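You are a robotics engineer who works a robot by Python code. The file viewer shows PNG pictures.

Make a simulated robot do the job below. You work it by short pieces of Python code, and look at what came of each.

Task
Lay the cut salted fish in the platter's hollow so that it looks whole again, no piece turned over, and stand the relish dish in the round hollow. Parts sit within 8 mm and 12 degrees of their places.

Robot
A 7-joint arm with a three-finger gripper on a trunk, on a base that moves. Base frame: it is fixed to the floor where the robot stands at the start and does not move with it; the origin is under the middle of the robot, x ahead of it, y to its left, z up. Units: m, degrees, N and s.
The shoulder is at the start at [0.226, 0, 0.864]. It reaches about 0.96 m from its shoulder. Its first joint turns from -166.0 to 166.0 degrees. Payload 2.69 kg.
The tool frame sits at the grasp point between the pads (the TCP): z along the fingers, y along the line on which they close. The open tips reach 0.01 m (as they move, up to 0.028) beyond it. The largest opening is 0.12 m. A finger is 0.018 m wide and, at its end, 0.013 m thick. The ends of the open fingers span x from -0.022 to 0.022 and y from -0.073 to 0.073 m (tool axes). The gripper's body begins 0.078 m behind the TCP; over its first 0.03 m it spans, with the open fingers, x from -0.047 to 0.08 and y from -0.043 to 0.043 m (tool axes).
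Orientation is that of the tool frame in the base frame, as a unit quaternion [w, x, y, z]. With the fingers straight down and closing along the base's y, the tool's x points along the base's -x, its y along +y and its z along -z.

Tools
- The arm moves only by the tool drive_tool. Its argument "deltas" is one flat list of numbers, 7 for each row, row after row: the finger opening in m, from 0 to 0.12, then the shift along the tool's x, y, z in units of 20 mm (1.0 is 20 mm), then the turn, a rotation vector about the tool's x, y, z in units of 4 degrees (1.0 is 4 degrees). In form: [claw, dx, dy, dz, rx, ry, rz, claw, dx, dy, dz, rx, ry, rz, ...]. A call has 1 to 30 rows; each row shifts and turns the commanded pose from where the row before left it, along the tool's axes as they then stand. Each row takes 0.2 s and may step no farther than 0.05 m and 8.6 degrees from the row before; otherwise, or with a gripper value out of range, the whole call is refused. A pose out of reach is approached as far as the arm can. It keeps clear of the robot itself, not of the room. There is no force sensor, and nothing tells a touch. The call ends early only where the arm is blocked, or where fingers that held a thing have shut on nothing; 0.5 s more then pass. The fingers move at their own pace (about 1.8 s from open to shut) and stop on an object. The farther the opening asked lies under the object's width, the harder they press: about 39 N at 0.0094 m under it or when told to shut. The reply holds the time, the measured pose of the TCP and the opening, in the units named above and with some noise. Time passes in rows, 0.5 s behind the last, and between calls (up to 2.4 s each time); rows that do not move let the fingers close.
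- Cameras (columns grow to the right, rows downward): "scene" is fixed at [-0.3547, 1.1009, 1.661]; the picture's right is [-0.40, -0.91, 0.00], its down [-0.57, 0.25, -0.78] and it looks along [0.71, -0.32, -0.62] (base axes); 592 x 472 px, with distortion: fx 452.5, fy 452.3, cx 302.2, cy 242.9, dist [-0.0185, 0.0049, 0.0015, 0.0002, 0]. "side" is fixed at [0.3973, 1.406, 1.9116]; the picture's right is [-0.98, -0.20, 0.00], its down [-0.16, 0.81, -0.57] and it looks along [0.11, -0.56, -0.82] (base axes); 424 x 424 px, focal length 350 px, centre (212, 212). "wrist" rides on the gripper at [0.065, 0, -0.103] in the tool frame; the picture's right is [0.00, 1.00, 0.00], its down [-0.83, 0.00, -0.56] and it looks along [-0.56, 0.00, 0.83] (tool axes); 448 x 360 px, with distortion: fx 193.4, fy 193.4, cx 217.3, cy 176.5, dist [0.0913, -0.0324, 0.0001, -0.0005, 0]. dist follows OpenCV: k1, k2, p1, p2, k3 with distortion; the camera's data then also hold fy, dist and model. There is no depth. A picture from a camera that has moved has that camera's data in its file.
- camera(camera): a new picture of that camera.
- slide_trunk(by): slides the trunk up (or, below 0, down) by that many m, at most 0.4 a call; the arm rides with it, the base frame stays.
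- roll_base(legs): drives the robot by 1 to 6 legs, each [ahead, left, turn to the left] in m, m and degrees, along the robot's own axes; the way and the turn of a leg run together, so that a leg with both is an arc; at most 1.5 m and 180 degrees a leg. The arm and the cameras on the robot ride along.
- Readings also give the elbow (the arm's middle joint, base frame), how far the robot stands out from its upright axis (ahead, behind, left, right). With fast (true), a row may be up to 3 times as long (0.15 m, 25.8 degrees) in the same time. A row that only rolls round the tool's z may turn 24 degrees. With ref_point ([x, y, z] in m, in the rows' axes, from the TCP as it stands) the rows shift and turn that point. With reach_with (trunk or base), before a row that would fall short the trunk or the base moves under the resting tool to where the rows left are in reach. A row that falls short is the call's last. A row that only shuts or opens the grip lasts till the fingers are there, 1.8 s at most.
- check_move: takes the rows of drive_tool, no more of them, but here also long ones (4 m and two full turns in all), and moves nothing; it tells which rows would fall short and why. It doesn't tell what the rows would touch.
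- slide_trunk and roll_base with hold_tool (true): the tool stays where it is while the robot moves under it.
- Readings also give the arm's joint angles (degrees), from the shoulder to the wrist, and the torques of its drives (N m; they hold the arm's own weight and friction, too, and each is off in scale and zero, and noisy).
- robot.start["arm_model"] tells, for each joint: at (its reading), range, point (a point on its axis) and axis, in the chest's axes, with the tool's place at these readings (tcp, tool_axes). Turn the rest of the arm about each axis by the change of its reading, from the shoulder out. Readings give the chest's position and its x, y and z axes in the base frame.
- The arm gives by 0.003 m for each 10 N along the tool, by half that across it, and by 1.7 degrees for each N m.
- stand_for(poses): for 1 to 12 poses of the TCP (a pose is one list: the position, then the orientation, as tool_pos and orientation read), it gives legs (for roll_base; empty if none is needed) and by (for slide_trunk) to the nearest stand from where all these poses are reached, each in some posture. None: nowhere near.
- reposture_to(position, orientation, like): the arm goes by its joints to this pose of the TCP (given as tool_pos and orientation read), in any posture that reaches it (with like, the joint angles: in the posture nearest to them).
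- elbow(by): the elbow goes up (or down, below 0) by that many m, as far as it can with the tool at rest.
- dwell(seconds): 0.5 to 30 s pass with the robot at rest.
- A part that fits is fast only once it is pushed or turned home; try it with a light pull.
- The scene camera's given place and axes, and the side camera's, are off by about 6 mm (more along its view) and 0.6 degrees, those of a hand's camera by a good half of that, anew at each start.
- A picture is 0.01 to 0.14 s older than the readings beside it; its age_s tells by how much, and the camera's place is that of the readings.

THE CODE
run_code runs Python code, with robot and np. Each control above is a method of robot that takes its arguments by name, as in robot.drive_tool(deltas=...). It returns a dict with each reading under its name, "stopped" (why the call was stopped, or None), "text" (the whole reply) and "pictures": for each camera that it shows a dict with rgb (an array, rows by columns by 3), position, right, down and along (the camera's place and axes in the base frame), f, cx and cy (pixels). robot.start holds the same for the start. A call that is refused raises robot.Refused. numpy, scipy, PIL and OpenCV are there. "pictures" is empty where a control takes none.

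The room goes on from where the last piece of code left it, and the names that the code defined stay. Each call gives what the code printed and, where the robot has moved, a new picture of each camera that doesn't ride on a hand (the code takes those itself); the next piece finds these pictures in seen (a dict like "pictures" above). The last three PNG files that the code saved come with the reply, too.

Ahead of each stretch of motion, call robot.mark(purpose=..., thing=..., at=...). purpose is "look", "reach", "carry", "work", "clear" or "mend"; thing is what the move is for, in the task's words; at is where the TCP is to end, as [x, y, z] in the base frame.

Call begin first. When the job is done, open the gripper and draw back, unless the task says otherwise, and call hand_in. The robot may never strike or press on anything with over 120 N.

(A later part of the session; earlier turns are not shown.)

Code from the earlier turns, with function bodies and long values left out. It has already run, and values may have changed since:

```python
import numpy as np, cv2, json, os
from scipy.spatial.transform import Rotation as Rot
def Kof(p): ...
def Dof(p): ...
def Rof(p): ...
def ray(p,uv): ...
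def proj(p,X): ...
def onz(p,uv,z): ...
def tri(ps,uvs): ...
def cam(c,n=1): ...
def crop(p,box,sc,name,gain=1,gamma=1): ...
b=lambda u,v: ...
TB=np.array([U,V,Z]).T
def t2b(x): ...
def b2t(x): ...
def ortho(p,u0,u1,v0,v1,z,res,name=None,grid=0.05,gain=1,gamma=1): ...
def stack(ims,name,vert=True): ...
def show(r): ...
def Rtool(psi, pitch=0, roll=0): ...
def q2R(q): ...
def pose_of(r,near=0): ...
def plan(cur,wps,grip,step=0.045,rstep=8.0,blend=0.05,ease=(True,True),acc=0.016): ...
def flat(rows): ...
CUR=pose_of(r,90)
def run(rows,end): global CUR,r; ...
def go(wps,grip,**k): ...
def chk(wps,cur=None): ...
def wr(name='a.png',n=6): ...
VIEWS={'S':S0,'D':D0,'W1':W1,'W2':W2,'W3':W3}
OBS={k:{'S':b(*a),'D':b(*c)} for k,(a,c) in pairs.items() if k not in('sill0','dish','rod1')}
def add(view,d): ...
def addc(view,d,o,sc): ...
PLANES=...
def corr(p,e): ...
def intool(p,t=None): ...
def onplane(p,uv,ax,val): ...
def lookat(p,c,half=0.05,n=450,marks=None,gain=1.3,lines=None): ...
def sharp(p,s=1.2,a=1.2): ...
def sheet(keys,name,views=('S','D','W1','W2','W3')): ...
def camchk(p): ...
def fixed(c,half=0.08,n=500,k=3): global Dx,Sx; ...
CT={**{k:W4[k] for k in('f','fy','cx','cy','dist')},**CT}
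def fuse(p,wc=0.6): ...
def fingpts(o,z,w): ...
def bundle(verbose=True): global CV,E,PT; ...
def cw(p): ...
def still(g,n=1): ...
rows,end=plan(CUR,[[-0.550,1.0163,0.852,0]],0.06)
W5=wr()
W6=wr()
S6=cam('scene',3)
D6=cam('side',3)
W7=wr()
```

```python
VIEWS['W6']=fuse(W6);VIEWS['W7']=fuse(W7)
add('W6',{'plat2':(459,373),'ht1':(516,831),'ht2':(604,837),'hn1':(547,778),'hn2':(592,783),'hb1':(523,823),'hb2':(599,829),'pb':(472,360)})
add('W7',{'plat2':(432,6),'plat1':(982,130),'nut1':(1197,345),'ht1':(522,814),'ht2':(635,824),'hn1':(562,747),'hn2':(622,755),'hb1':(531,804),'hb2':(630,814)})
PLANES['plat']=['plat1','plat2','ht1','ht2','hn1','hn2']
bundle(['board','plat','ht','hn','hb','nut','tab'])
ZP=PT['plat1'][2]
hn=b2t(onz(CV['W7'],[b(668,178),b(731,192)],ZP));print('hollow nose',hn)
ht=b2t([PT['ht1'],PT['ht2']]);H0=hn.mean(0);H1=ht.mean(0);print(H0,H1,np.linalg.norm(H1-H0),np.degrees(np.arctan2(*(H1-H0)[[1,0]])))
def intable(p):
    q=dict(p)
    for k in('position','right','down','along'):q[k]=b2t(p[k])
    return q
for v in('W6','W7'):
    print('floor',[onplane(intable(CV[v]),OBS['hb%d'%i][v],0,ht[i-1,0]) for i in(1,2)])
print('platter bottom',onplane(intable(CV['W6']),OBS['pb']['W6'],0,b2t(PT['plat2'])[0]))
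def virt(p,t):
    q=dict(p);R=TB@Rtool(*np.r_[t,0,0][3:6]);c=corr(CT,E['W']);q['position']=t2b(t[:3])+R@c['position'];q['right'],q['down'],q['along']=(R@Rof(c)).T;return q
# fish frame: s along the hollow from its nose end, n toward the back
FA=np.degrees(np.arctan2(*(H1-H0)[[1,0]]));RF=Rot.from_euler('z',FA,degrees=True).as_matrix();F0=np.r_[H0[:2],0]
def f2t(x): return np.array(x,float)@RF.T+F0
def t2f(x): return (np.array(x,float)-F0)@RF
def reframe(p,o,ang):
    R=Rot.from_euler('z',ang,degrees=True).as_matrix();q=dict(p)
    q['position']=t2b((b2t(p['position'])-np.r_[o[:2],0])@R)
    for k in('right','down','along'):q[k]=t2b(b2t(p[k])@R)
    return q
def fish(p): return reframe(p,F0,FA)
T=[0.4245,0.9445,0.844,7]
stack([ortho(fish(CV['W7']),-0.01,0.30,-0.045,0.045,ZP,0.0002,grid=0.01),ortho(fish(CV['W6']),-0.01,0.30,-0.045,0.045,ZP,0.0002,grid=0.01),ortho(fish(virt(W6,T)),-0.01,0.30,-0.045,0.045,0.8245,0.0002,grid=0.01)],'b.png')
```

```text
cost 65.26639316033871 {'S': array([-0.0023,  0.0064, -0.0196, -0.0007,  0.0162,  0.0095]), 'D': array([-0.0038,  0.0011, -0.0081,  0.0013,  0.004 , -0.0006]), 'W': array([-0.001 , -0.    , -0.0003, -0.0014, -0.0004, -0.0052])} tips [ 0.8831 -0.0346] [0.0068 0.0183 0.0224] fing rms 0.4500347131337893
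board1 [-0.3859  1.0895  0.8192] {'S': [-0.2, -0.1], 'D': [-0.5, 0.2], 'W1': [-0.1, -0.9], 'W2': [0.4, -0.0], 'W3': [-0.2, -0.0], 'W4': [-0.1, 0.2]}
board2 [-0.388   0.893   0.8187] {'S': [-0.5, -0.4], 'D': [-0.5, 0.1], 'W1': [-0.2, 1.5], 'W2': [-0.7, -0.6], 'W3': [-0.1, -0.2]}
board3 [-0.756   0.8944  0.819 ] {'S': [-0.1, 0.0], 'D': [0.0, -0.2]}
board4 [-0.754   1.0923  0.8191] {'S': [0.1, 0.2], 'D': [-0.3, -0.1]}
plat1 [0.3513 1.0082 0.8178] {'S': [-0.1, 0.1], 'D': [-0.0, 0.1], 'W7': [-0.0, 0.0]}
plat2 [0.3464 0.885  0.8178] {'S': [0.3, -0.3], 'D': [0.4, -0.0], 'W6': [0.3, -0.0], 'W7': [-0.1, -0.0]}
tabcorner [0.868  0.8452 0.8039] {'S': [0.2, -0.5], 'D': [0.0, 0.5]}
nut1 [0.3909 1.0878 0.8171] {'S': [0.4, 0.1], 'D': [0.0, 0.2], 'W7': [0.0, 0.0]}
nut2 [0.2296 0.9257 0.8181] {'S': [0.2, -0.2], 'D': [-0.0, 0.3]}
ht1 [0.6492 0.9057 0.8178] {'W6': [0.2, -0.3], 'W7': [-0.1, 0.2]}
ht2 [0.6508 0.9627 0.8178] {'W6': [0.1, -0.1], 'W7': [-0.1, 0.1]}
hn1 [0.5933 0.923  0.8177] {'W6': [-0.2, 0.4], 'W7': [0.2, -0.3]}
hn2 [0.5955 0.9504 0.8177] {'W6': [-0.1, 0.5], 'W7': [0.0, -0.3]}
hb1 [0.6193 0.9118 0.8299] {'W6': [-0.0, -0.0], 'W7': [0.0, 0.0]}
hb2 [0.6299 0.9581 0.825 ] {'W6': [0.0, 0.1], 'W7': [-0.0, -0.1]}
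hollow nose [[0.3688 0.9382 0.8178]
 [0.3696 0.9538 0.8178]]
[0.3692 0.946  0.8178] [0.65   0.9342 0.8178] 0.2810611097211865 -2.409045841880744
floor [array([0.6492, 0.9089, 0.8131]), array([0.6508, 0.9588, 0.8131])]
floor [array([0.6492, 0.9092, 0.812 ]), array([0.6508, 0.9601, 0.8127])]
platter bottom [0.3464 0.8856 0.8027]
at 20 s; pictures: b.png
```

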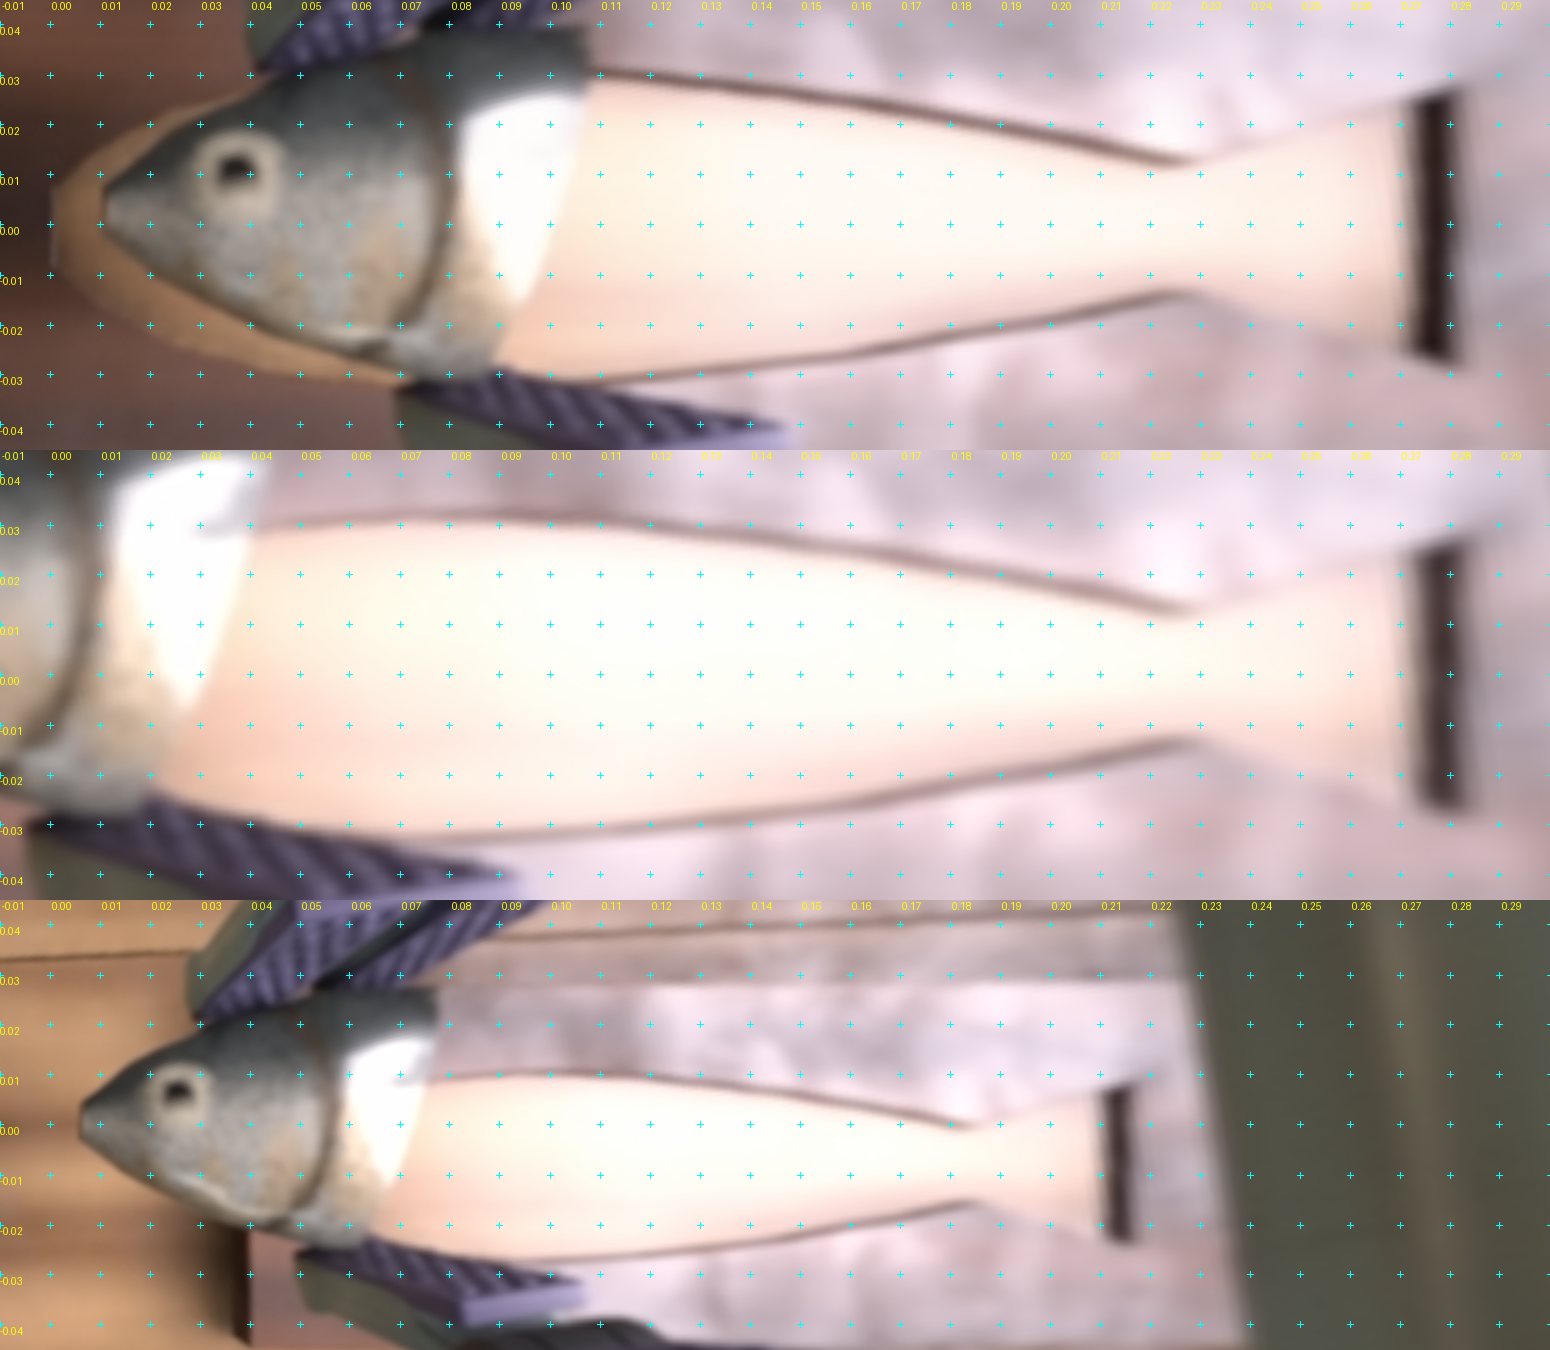

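```python
for k in('hb1','hb2','pb'): del OBS[k]
T=[0.4228,0.9433,0.8452,6.3]
robot.mark(purpose='carry',thing='head piece of the salted fish',at=t2b(T[:3]).tolist())
go([T],0.046,acc=0.007)
W8=wr()
stack([ortho(fish(cw(W8)),-0.01,0.30,-0.045,0.045,z,0.0002,grid=0.01) for z in (ZP,0.8255)],'b.png')
stack([ortho(corr(D6,E['D']),-0.72,-0.60,0.91,1.09,0.831,0.00025,grid=0.01,gain=1.4),ortho(corr(S6,E['S']),-0.72,-0.60,0.91,1.09,0.831,0.00025,grid=0.01,gain=1.4),ortho(CV['W2'],-0.72,-0.60,0.91,1.09,0.831,0.00025,grid=0.01,gain=1.4)],'c.png',False)
```

```text
rows 5 stopped None t 21.2 meas [ 0.4211  0.9424  0.8464  6.1842 -0.      0.    ] err [-0.0017 -0.0009  0.0012 -0.1158 -0.      0.    ] open 0.0507 
  j [113.6, 93.9, -85.0, 96.3, -85.6, 94.5, -113.3] tq [-1.84, 18.72, 8.49, 0.49, 0.13, -0.4, 0.23] elbow [0.2824 0.6118 1.0481] chest [0.4038, 0.4786, 1.0234]
at 21 s; pictures: scene, side, a.png, b.png, c.png
```

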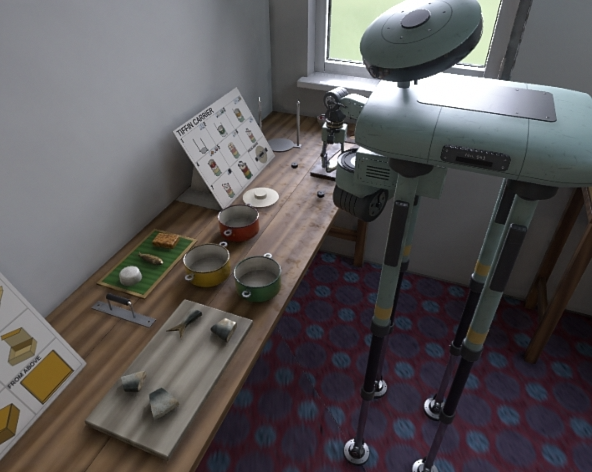

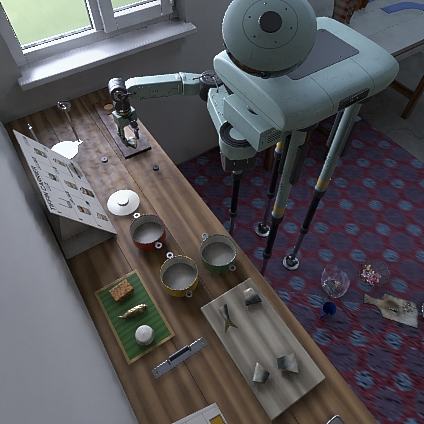

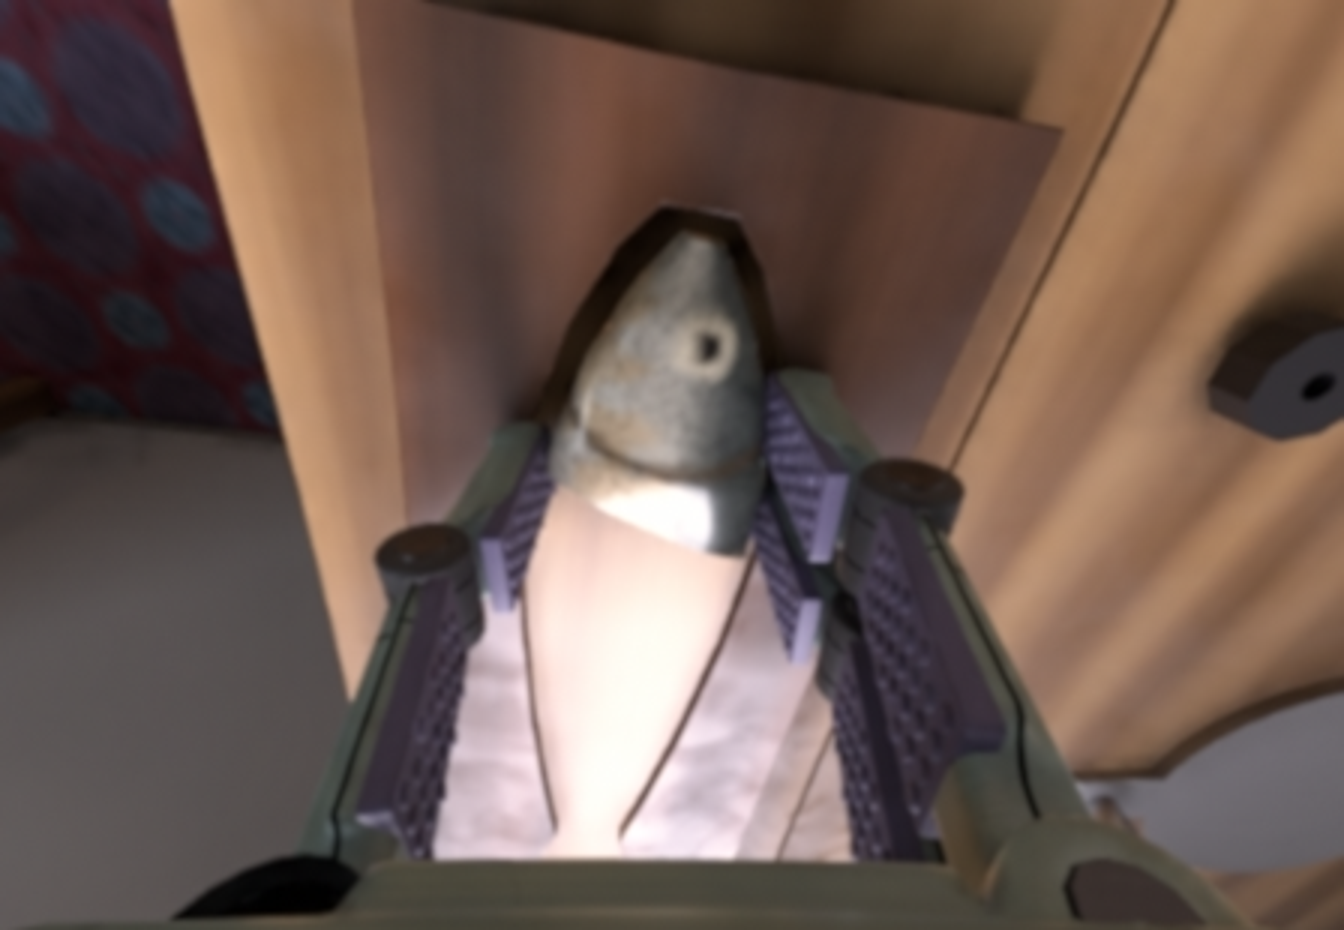

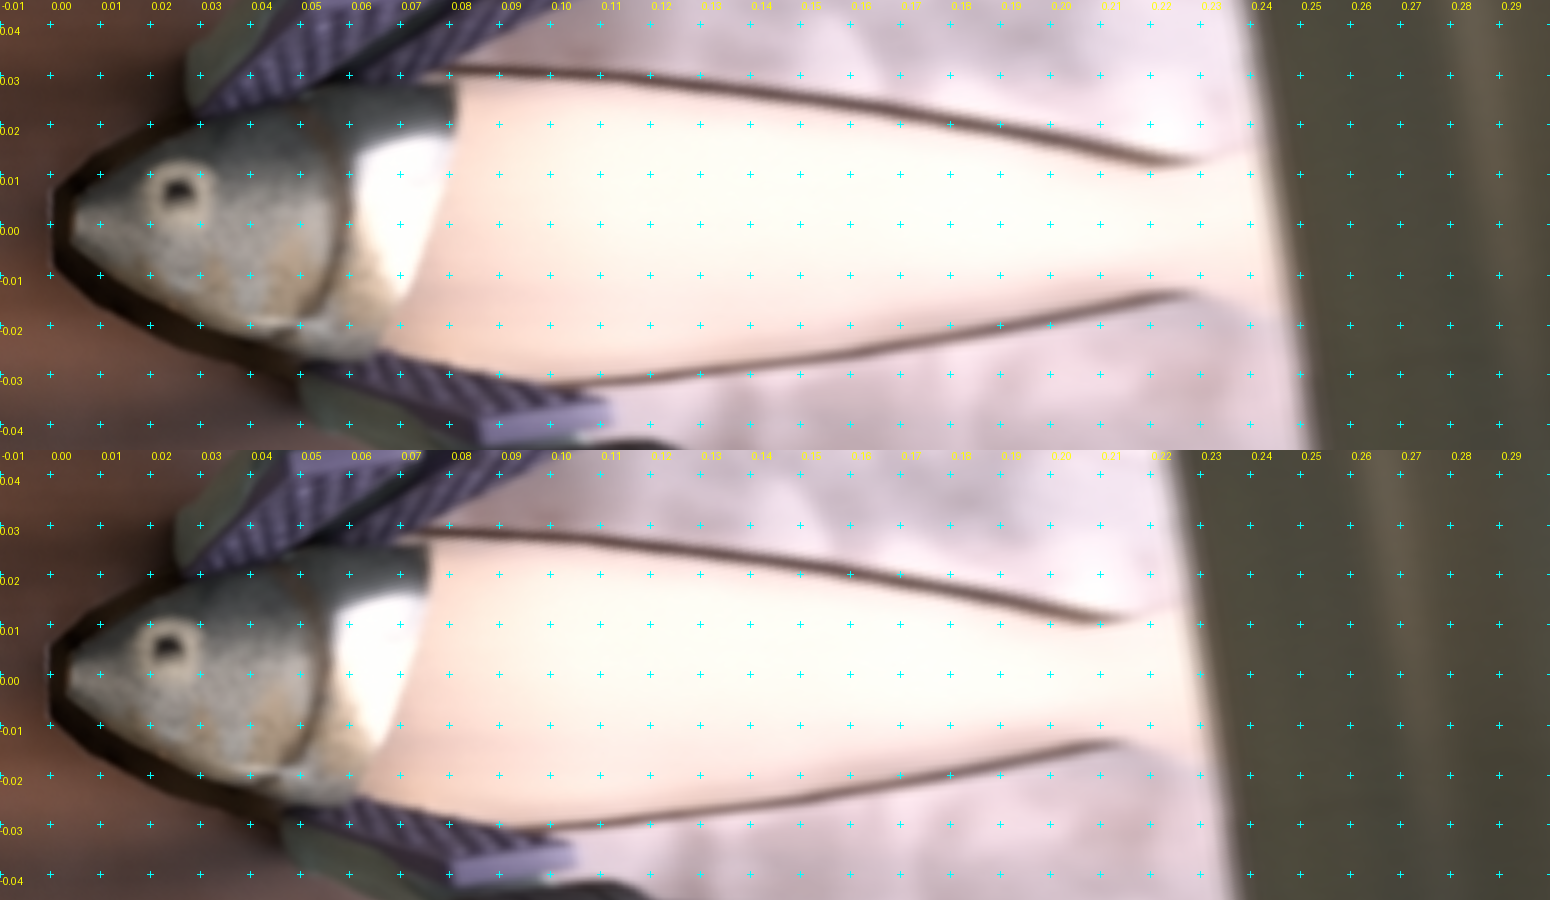

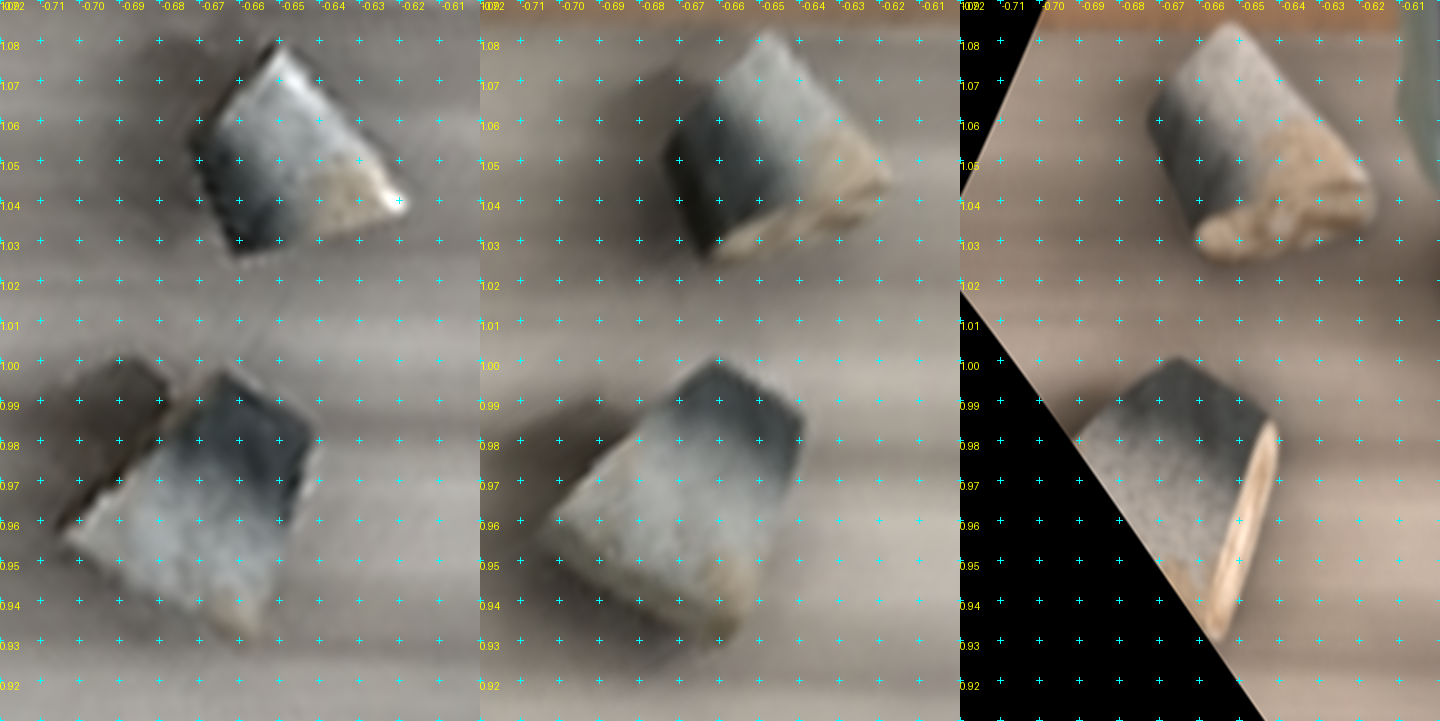

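```python
robot.mark(purpose='clear',thing='head piece of the salted fish',at=t2b([0.423,0.9433,0.90]).tolist())
rows,end=plan(CUR,[[0.4228,0.9433,0.90,6.3]],0.072,ease=(True,False))
run(np.r_[still(0.072),rows],end)
W9=wr(None)
o1=ortho(fish(cw(W9)),-0.01,0.30,-0.045,0.045,ZP,0.0002,grid=0.01);o2=ortho(fish(cw(W9)),-0.01,0.30,-0.045,0.045,0.8255,0.0002,grid=0.01)
stack([o1,o2],'c.png')
robot.mark(purpose='reach',thing='second piece of the salted fish',at=t2b([-0.662,0.964,0.851]).tolist())
go([[0.36,0.96,0.955,5],[-0.05,1.03,0.955,-10],[-0.58,0.975,0.955,-28],[-0.662,0.964,0.895,-31]],0.072,blend=[0.06,0.2,0.08])
W10=wr()
stack([ortho(sharp(cw(W10)),-0.73,-0.59,0.90,1.09,0.831,0.0002,grid=0.01,gain=1.4)],'b.png',False)
```

```text
rows 4 stopped None t 22.9 meas [ 0.4215  0.9442  0.9     6.1842 -0.      0.    ] err [-0.0013  0.0009  0.     -0.1158 -0.      0.    ] open 0.0715 
  j [112.9, 97.9, -80.9, 94.2, -81.3, 98.4, -113.8] tq [-1.23, 18.88, 8.29, -0.02, 0.1, -0.16, 0.24] elbow [0.2782 0.6155 1.0773] chest [0.4041, 0.4787, 1.0233]
rows 28 stopped None t 29.2 meas [ -0.6621   0.9626   0.8942 -30.7429   0.1417  -0.18  ] err [-0.0001 -0.0014 -0.0008  0.2571  0.1417 -0.18  ] open 0.0715 
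  j [-38.0, 104.2, -95.7, 60.2, -74.7, 92.1, 38.5] tq [-1.01, 24.21, 7.15, -0.32, -0.06, -0.32, 0.3] elbow [-0.2999  0.9779  1.1047] chest [0.4035, 0.4781, 1.0219]
at 29 s; pictures: scene, side, c.png, a.png, b.png
```

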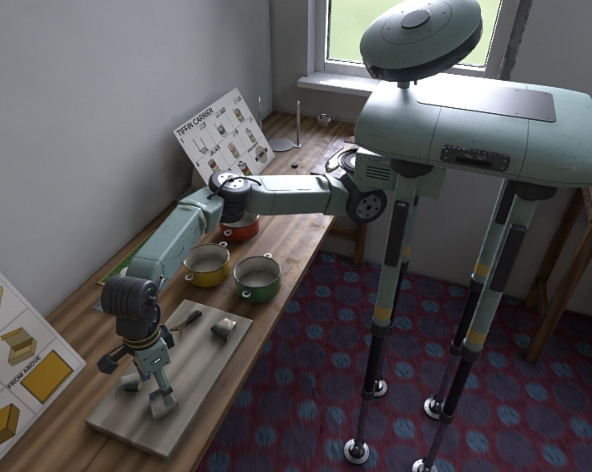

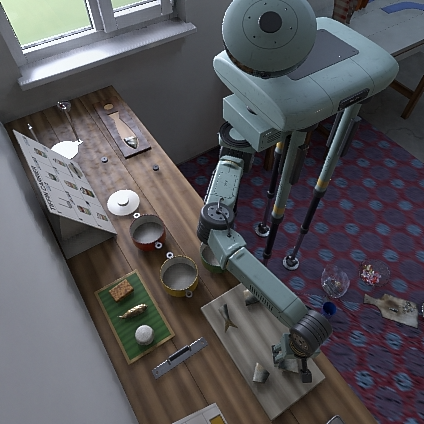

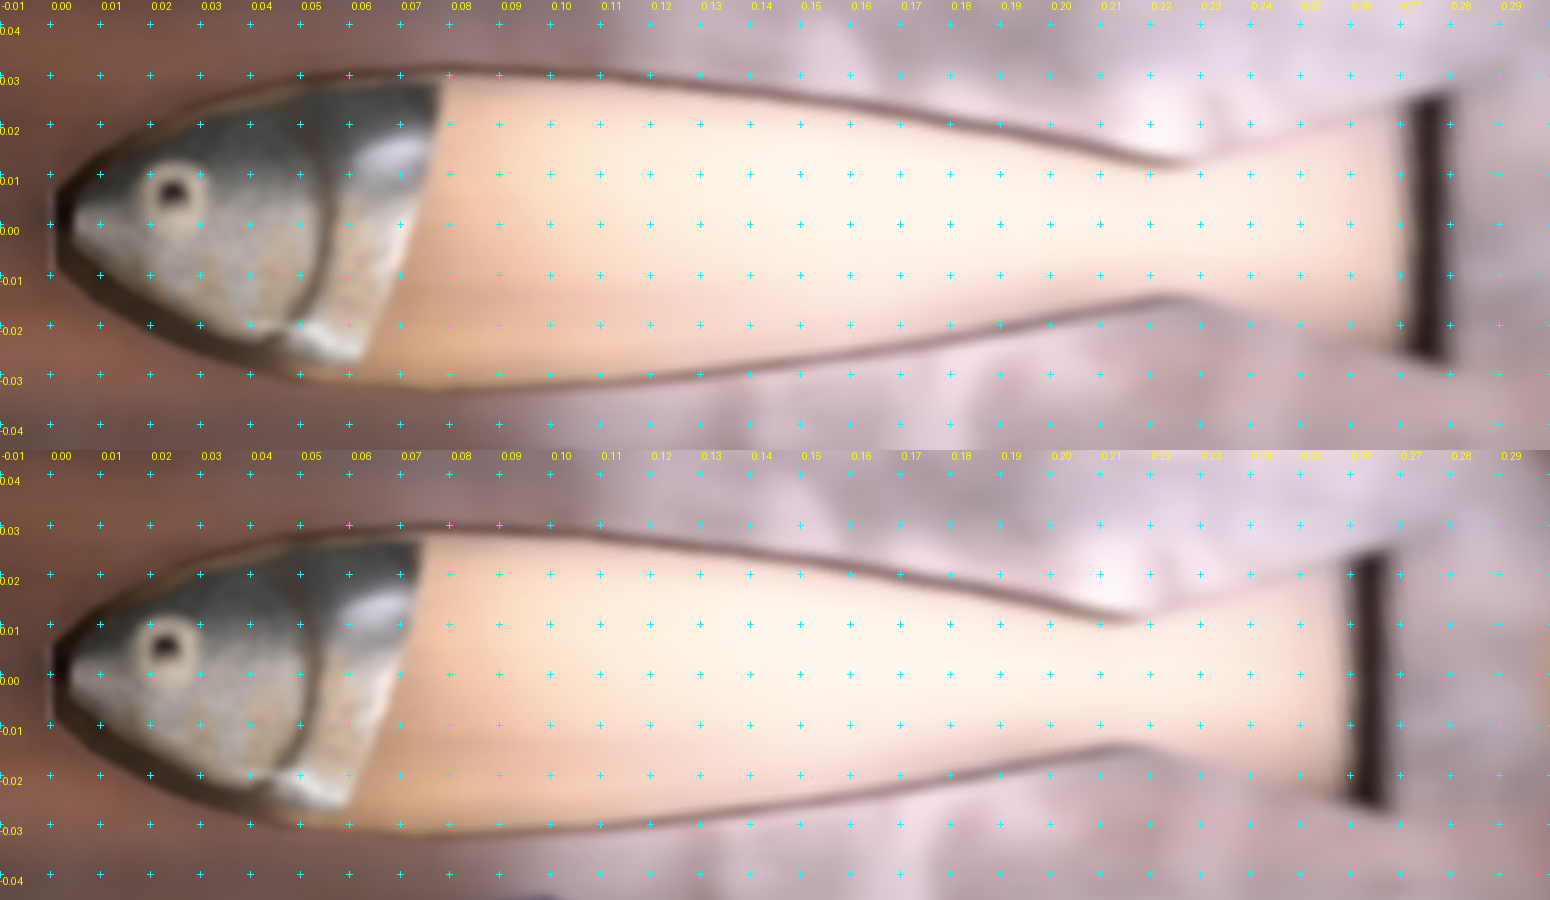

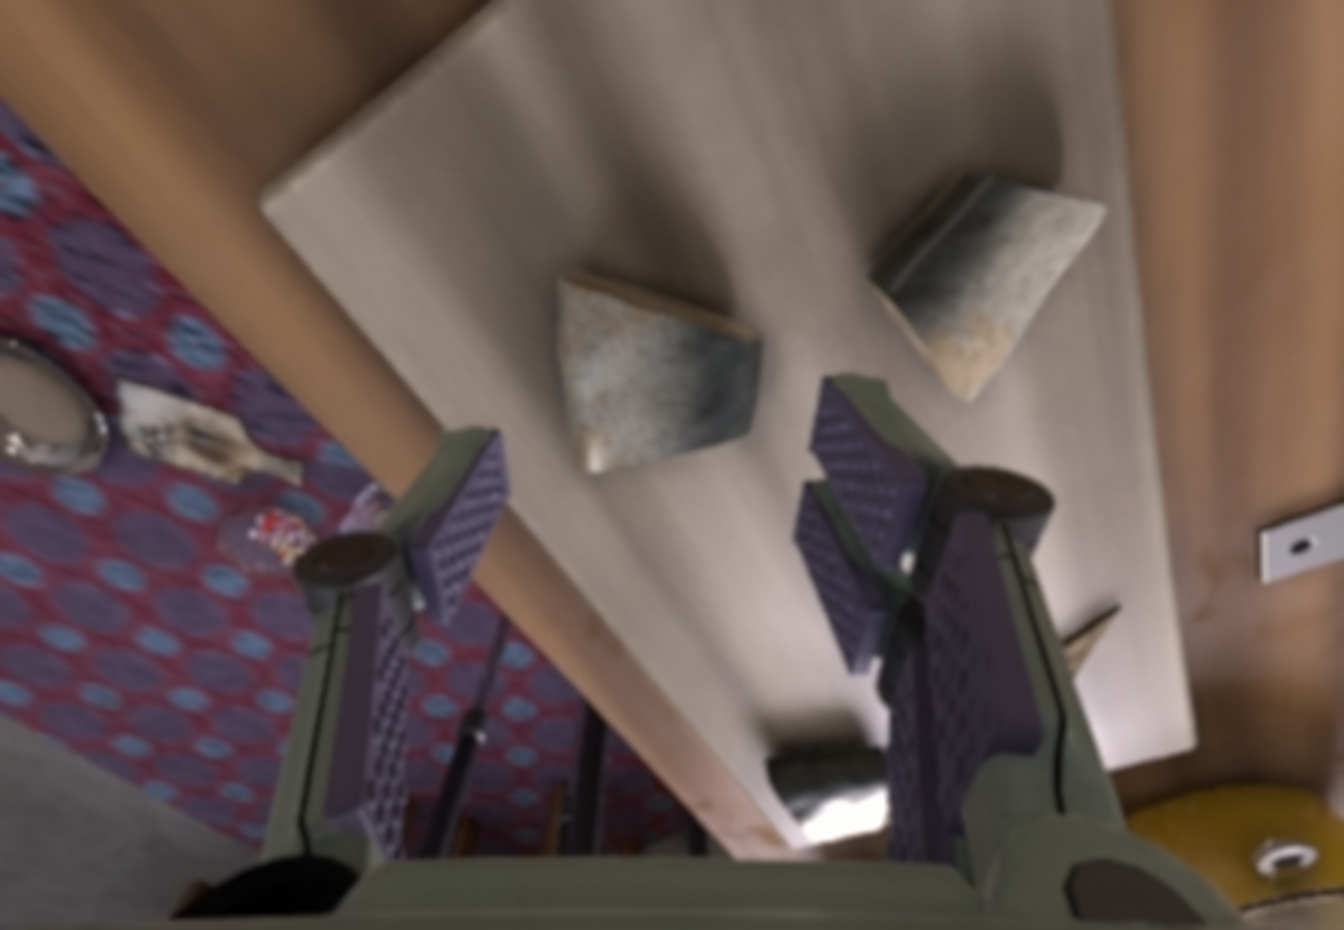

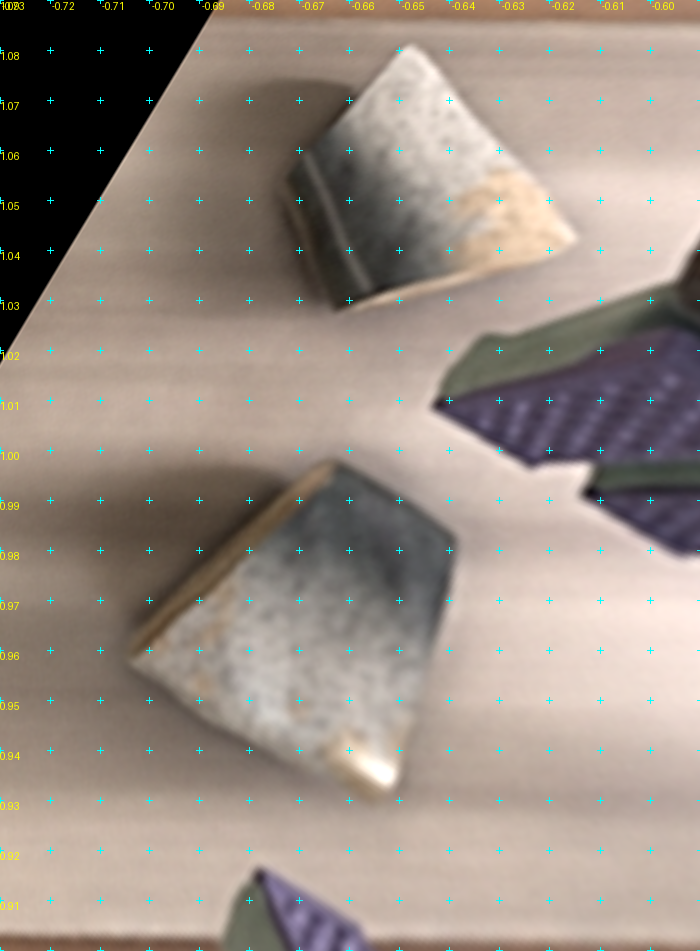

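```python
def pv(p,c,ang,z=0.831,h=0.045,res=0.0002,gain=1.4): return ortho(reframe(p,c,ang),-h,h,-h,h,z,res,grid=0.01,gain=gain)
cB=[-0.665,0.967];aB=-30
cC=[-0.649,1.051];aC=121
cA=[-0.446,0.934];aA=81
C10=sharp(cw(W10));Dc=corr(D6,E['D'])
stack([stack([pv(p,cB,aB) for p in(C10,sharp(CV['W2']),Dc)],None,False),stack([pv(p,cA,aA) for p in(sharp(CV['W3']),sharp(CV['W2']),Dc)],None,False),stack([pv(p,cC,aC,0.829) for p in(C10,sharp(CV['W2']),Dc)],None,False)],'b.png')
print(C10['tt'])
```

```text
[-0.6623  0.9635  0.8945]
at 29 s; pictures: b.png
```

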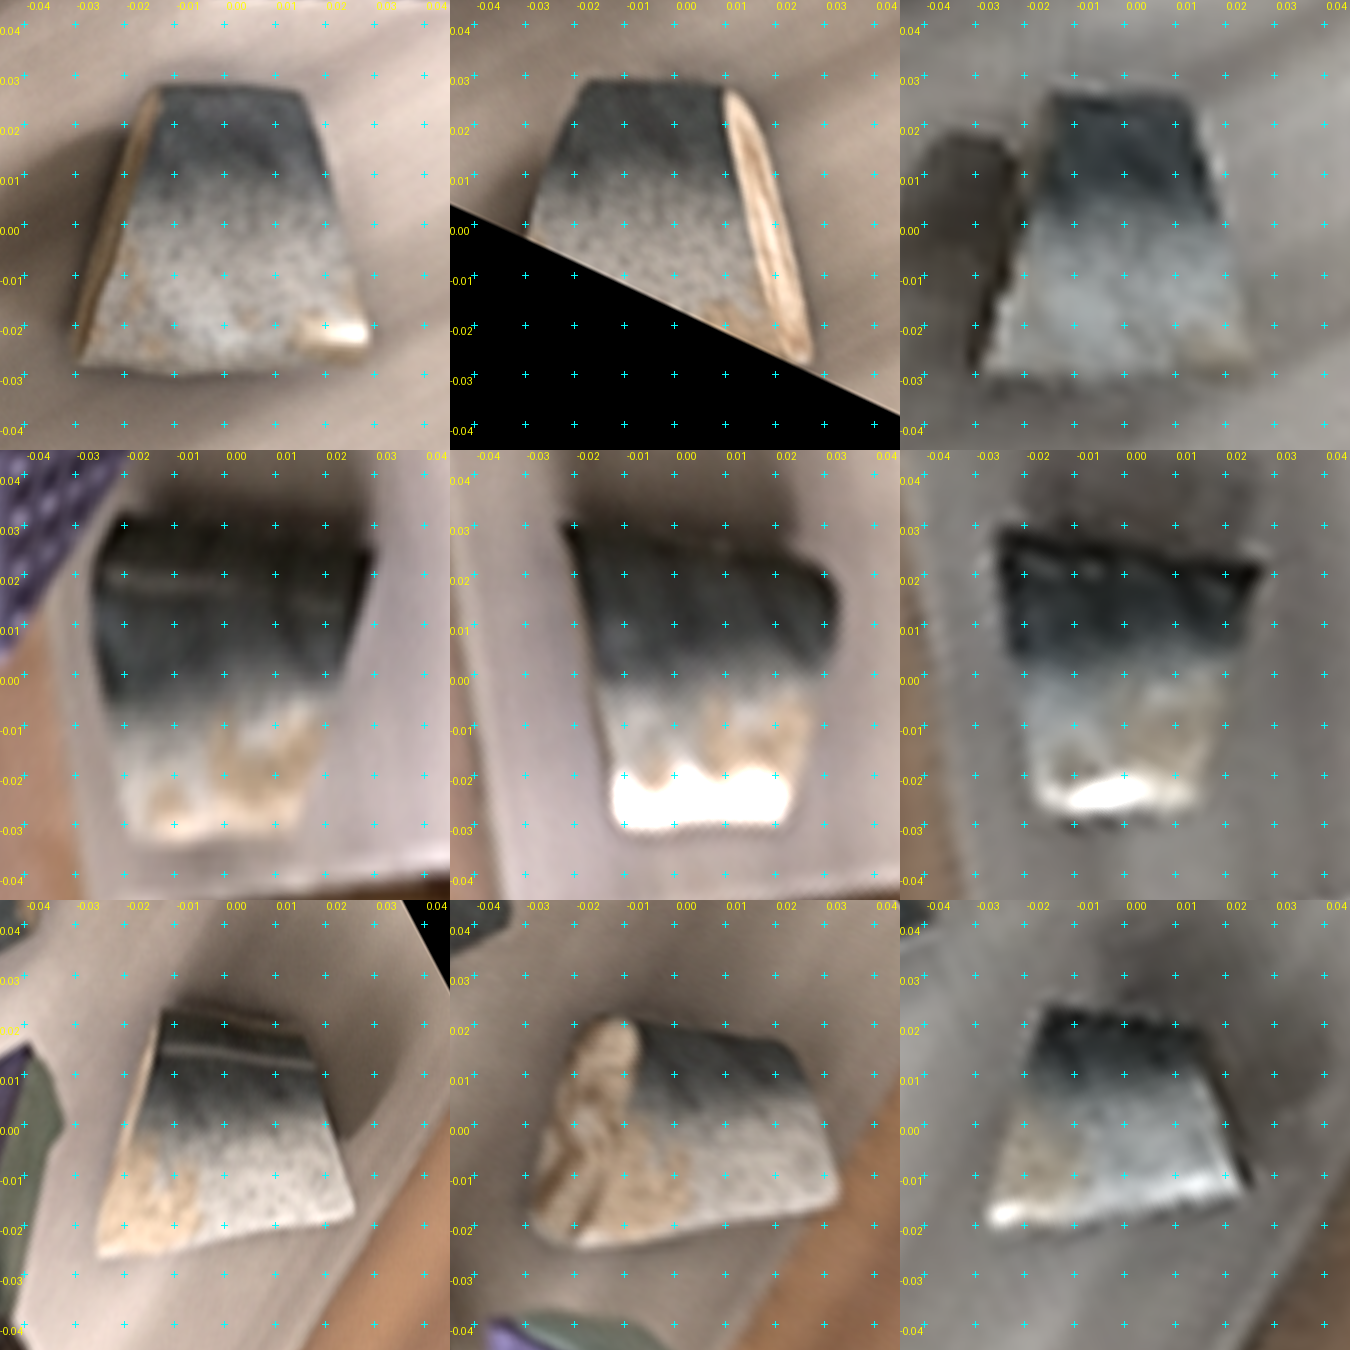

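```python
T=[-0.6603,0.9633,0.8512,-32]
robot.mark(purpose='reach',thing='second piece of the salted fish',at=t2b(T[:3]).tolist())
rows,end=plan(CUR,[T],0.072,acc=0.011)
run(np.r_[rows,still(0.049)],end)
W11=wr()
C11=cw(W11);print(C11['tt'])
stack([pv(sharp(C11),cB,aB)]+fixed([-0.662,0.964,0.84],n=450),'b.png',False)
```

```text
rows 5 stopped None t 31.4 meas [ -0.6604   0.9615   0.8521 -32.1208  -0.0172  -0.1612] err [-0.0001 -0.0018  0.0009 -0.1208 -0.0172 -0.1612] open 0.0539 
  j [-36.8, 101.3, -97.4, 63.4, -76.4, 88.4, 41.3] tq [-0.93, 23.2, 7.58, -0.67, 0.05, -0.11, 0.26] elbow [-0.298   0.9884  1.0862] chest [0.4035, 0.4781, 1.0219]
[-0.6604  0.9625  0.8514]
at 31 s; pictures: scene, side, a.png, b.png
```

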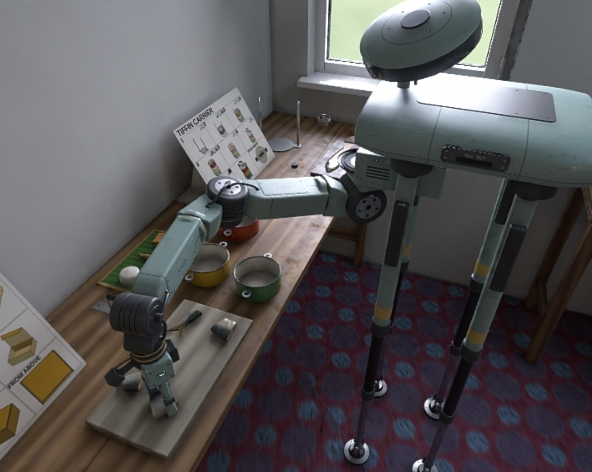

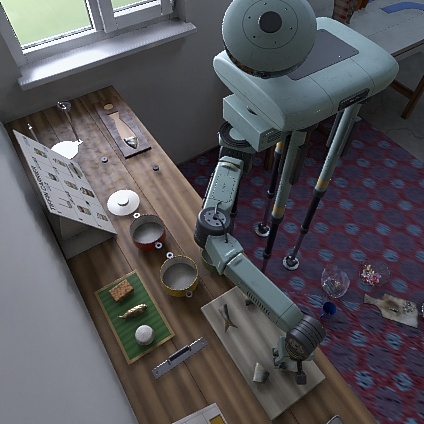

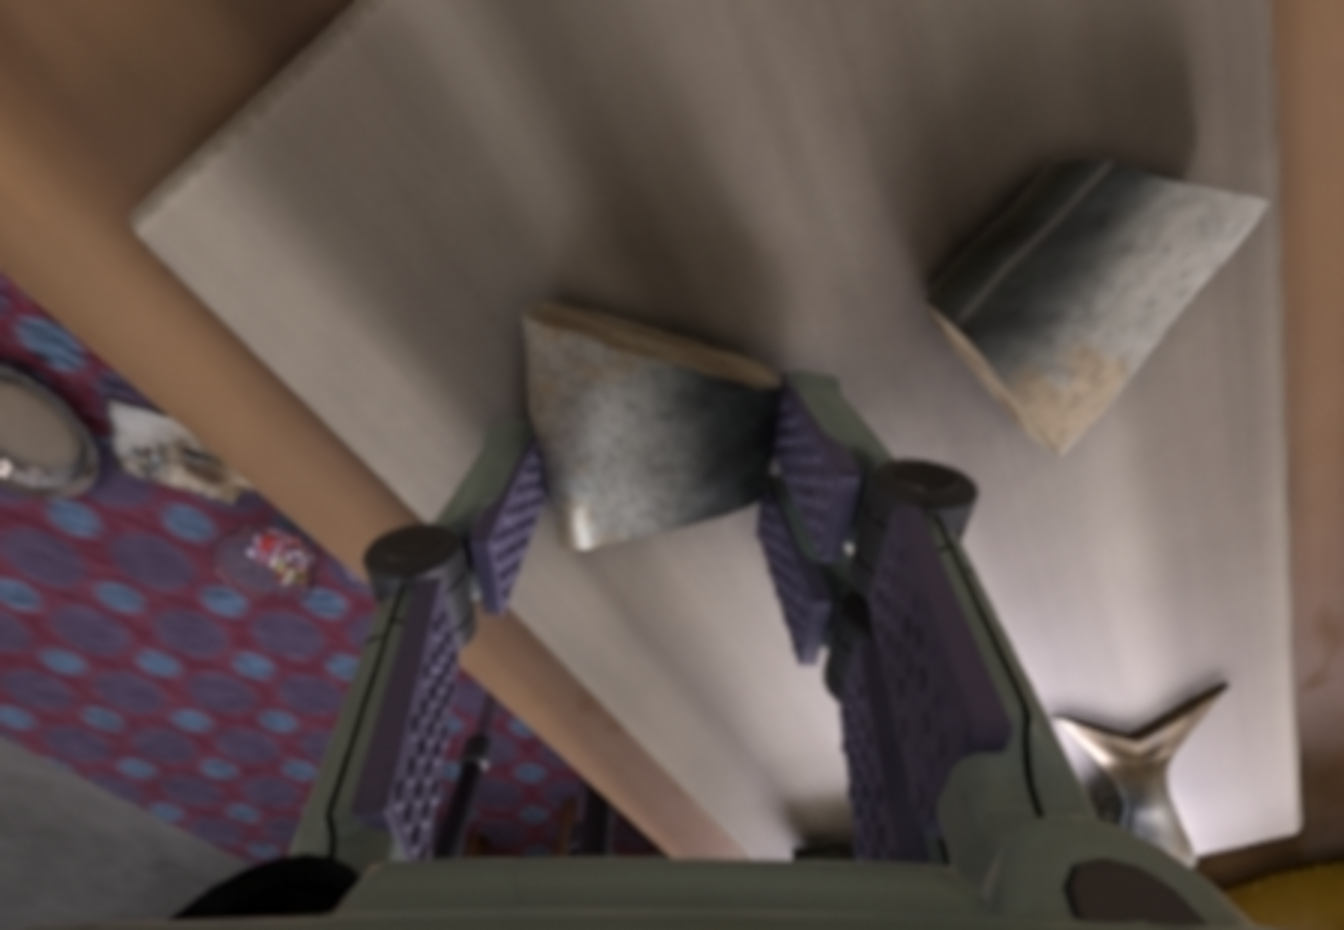

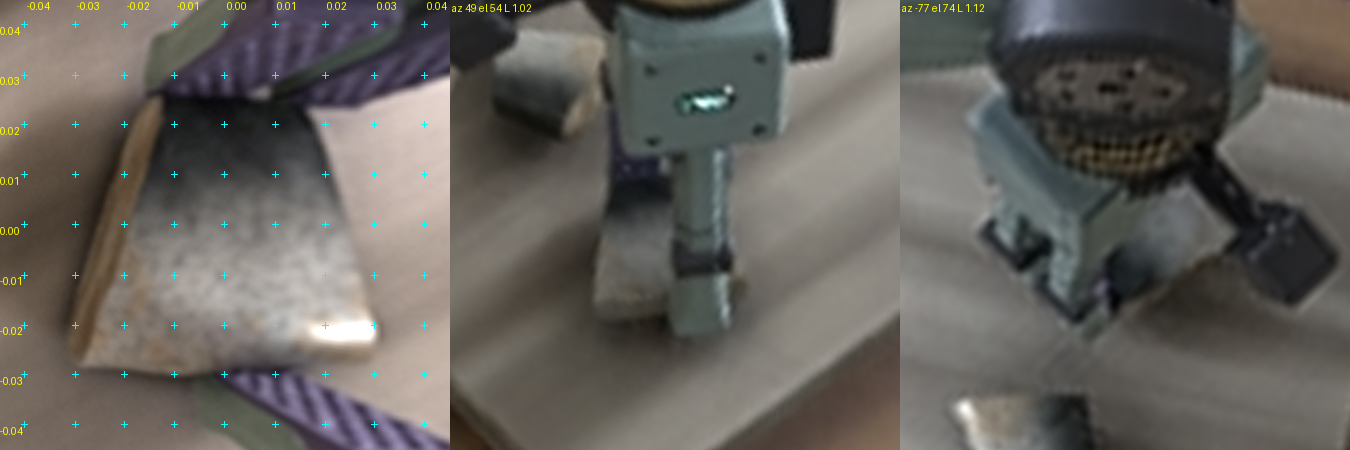

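```python
def FT(s_,n,z,a): return [*f2t([s_,n,z]),FA+a]
robot.mark(purpose='carry',thing='second piece of the salted fish',at=t2b(f2t([0.096,0,0.845])).tolist())
go([[-0.655,0.964,0.96,-32],[-0.05,1.03,0.96,-18],FT(0.05,0.003,0.94,-3),FT(0.099,0,0.878,-2)],0.049,blend=[0.07,0.2,0.07],step=0.048)
W12=wr()
def fo(p,z,s1=0.30,gain=1): return ortho(fish(p),-0.01,s1,-0.045,0.045,z,0.0002,grid=0.01,gain=gain)
T=FT(0.096,0,0.8452,-2)
stack([fo(cw(W12),ZP),fo(cw(W12),0.8255),fo(virt(W12,T),0.825)],'b.png')
```

```text
rows 29 stopped None t 37.6 meas [ 0.4668  0.9405  0.8769 -4.4583  0.1523 -0.0552] err [-0.0014 -0.0013 -0.0011 -0.0492  0.1523 -0.0552] open 0.0539 
  j [110.3, 97.9, -85.2, 85.2, -82.8, 95.4, -110.3] tq [-0.59, 20.06, 8.84, 0.91, -0.09, -0.35, 0.28] elbow [0.289  0.6321 1.0734] chest [0.4035, 0.4782, 1.0222]
at 38 s; pictures: scene, side, a.png, b.png
```

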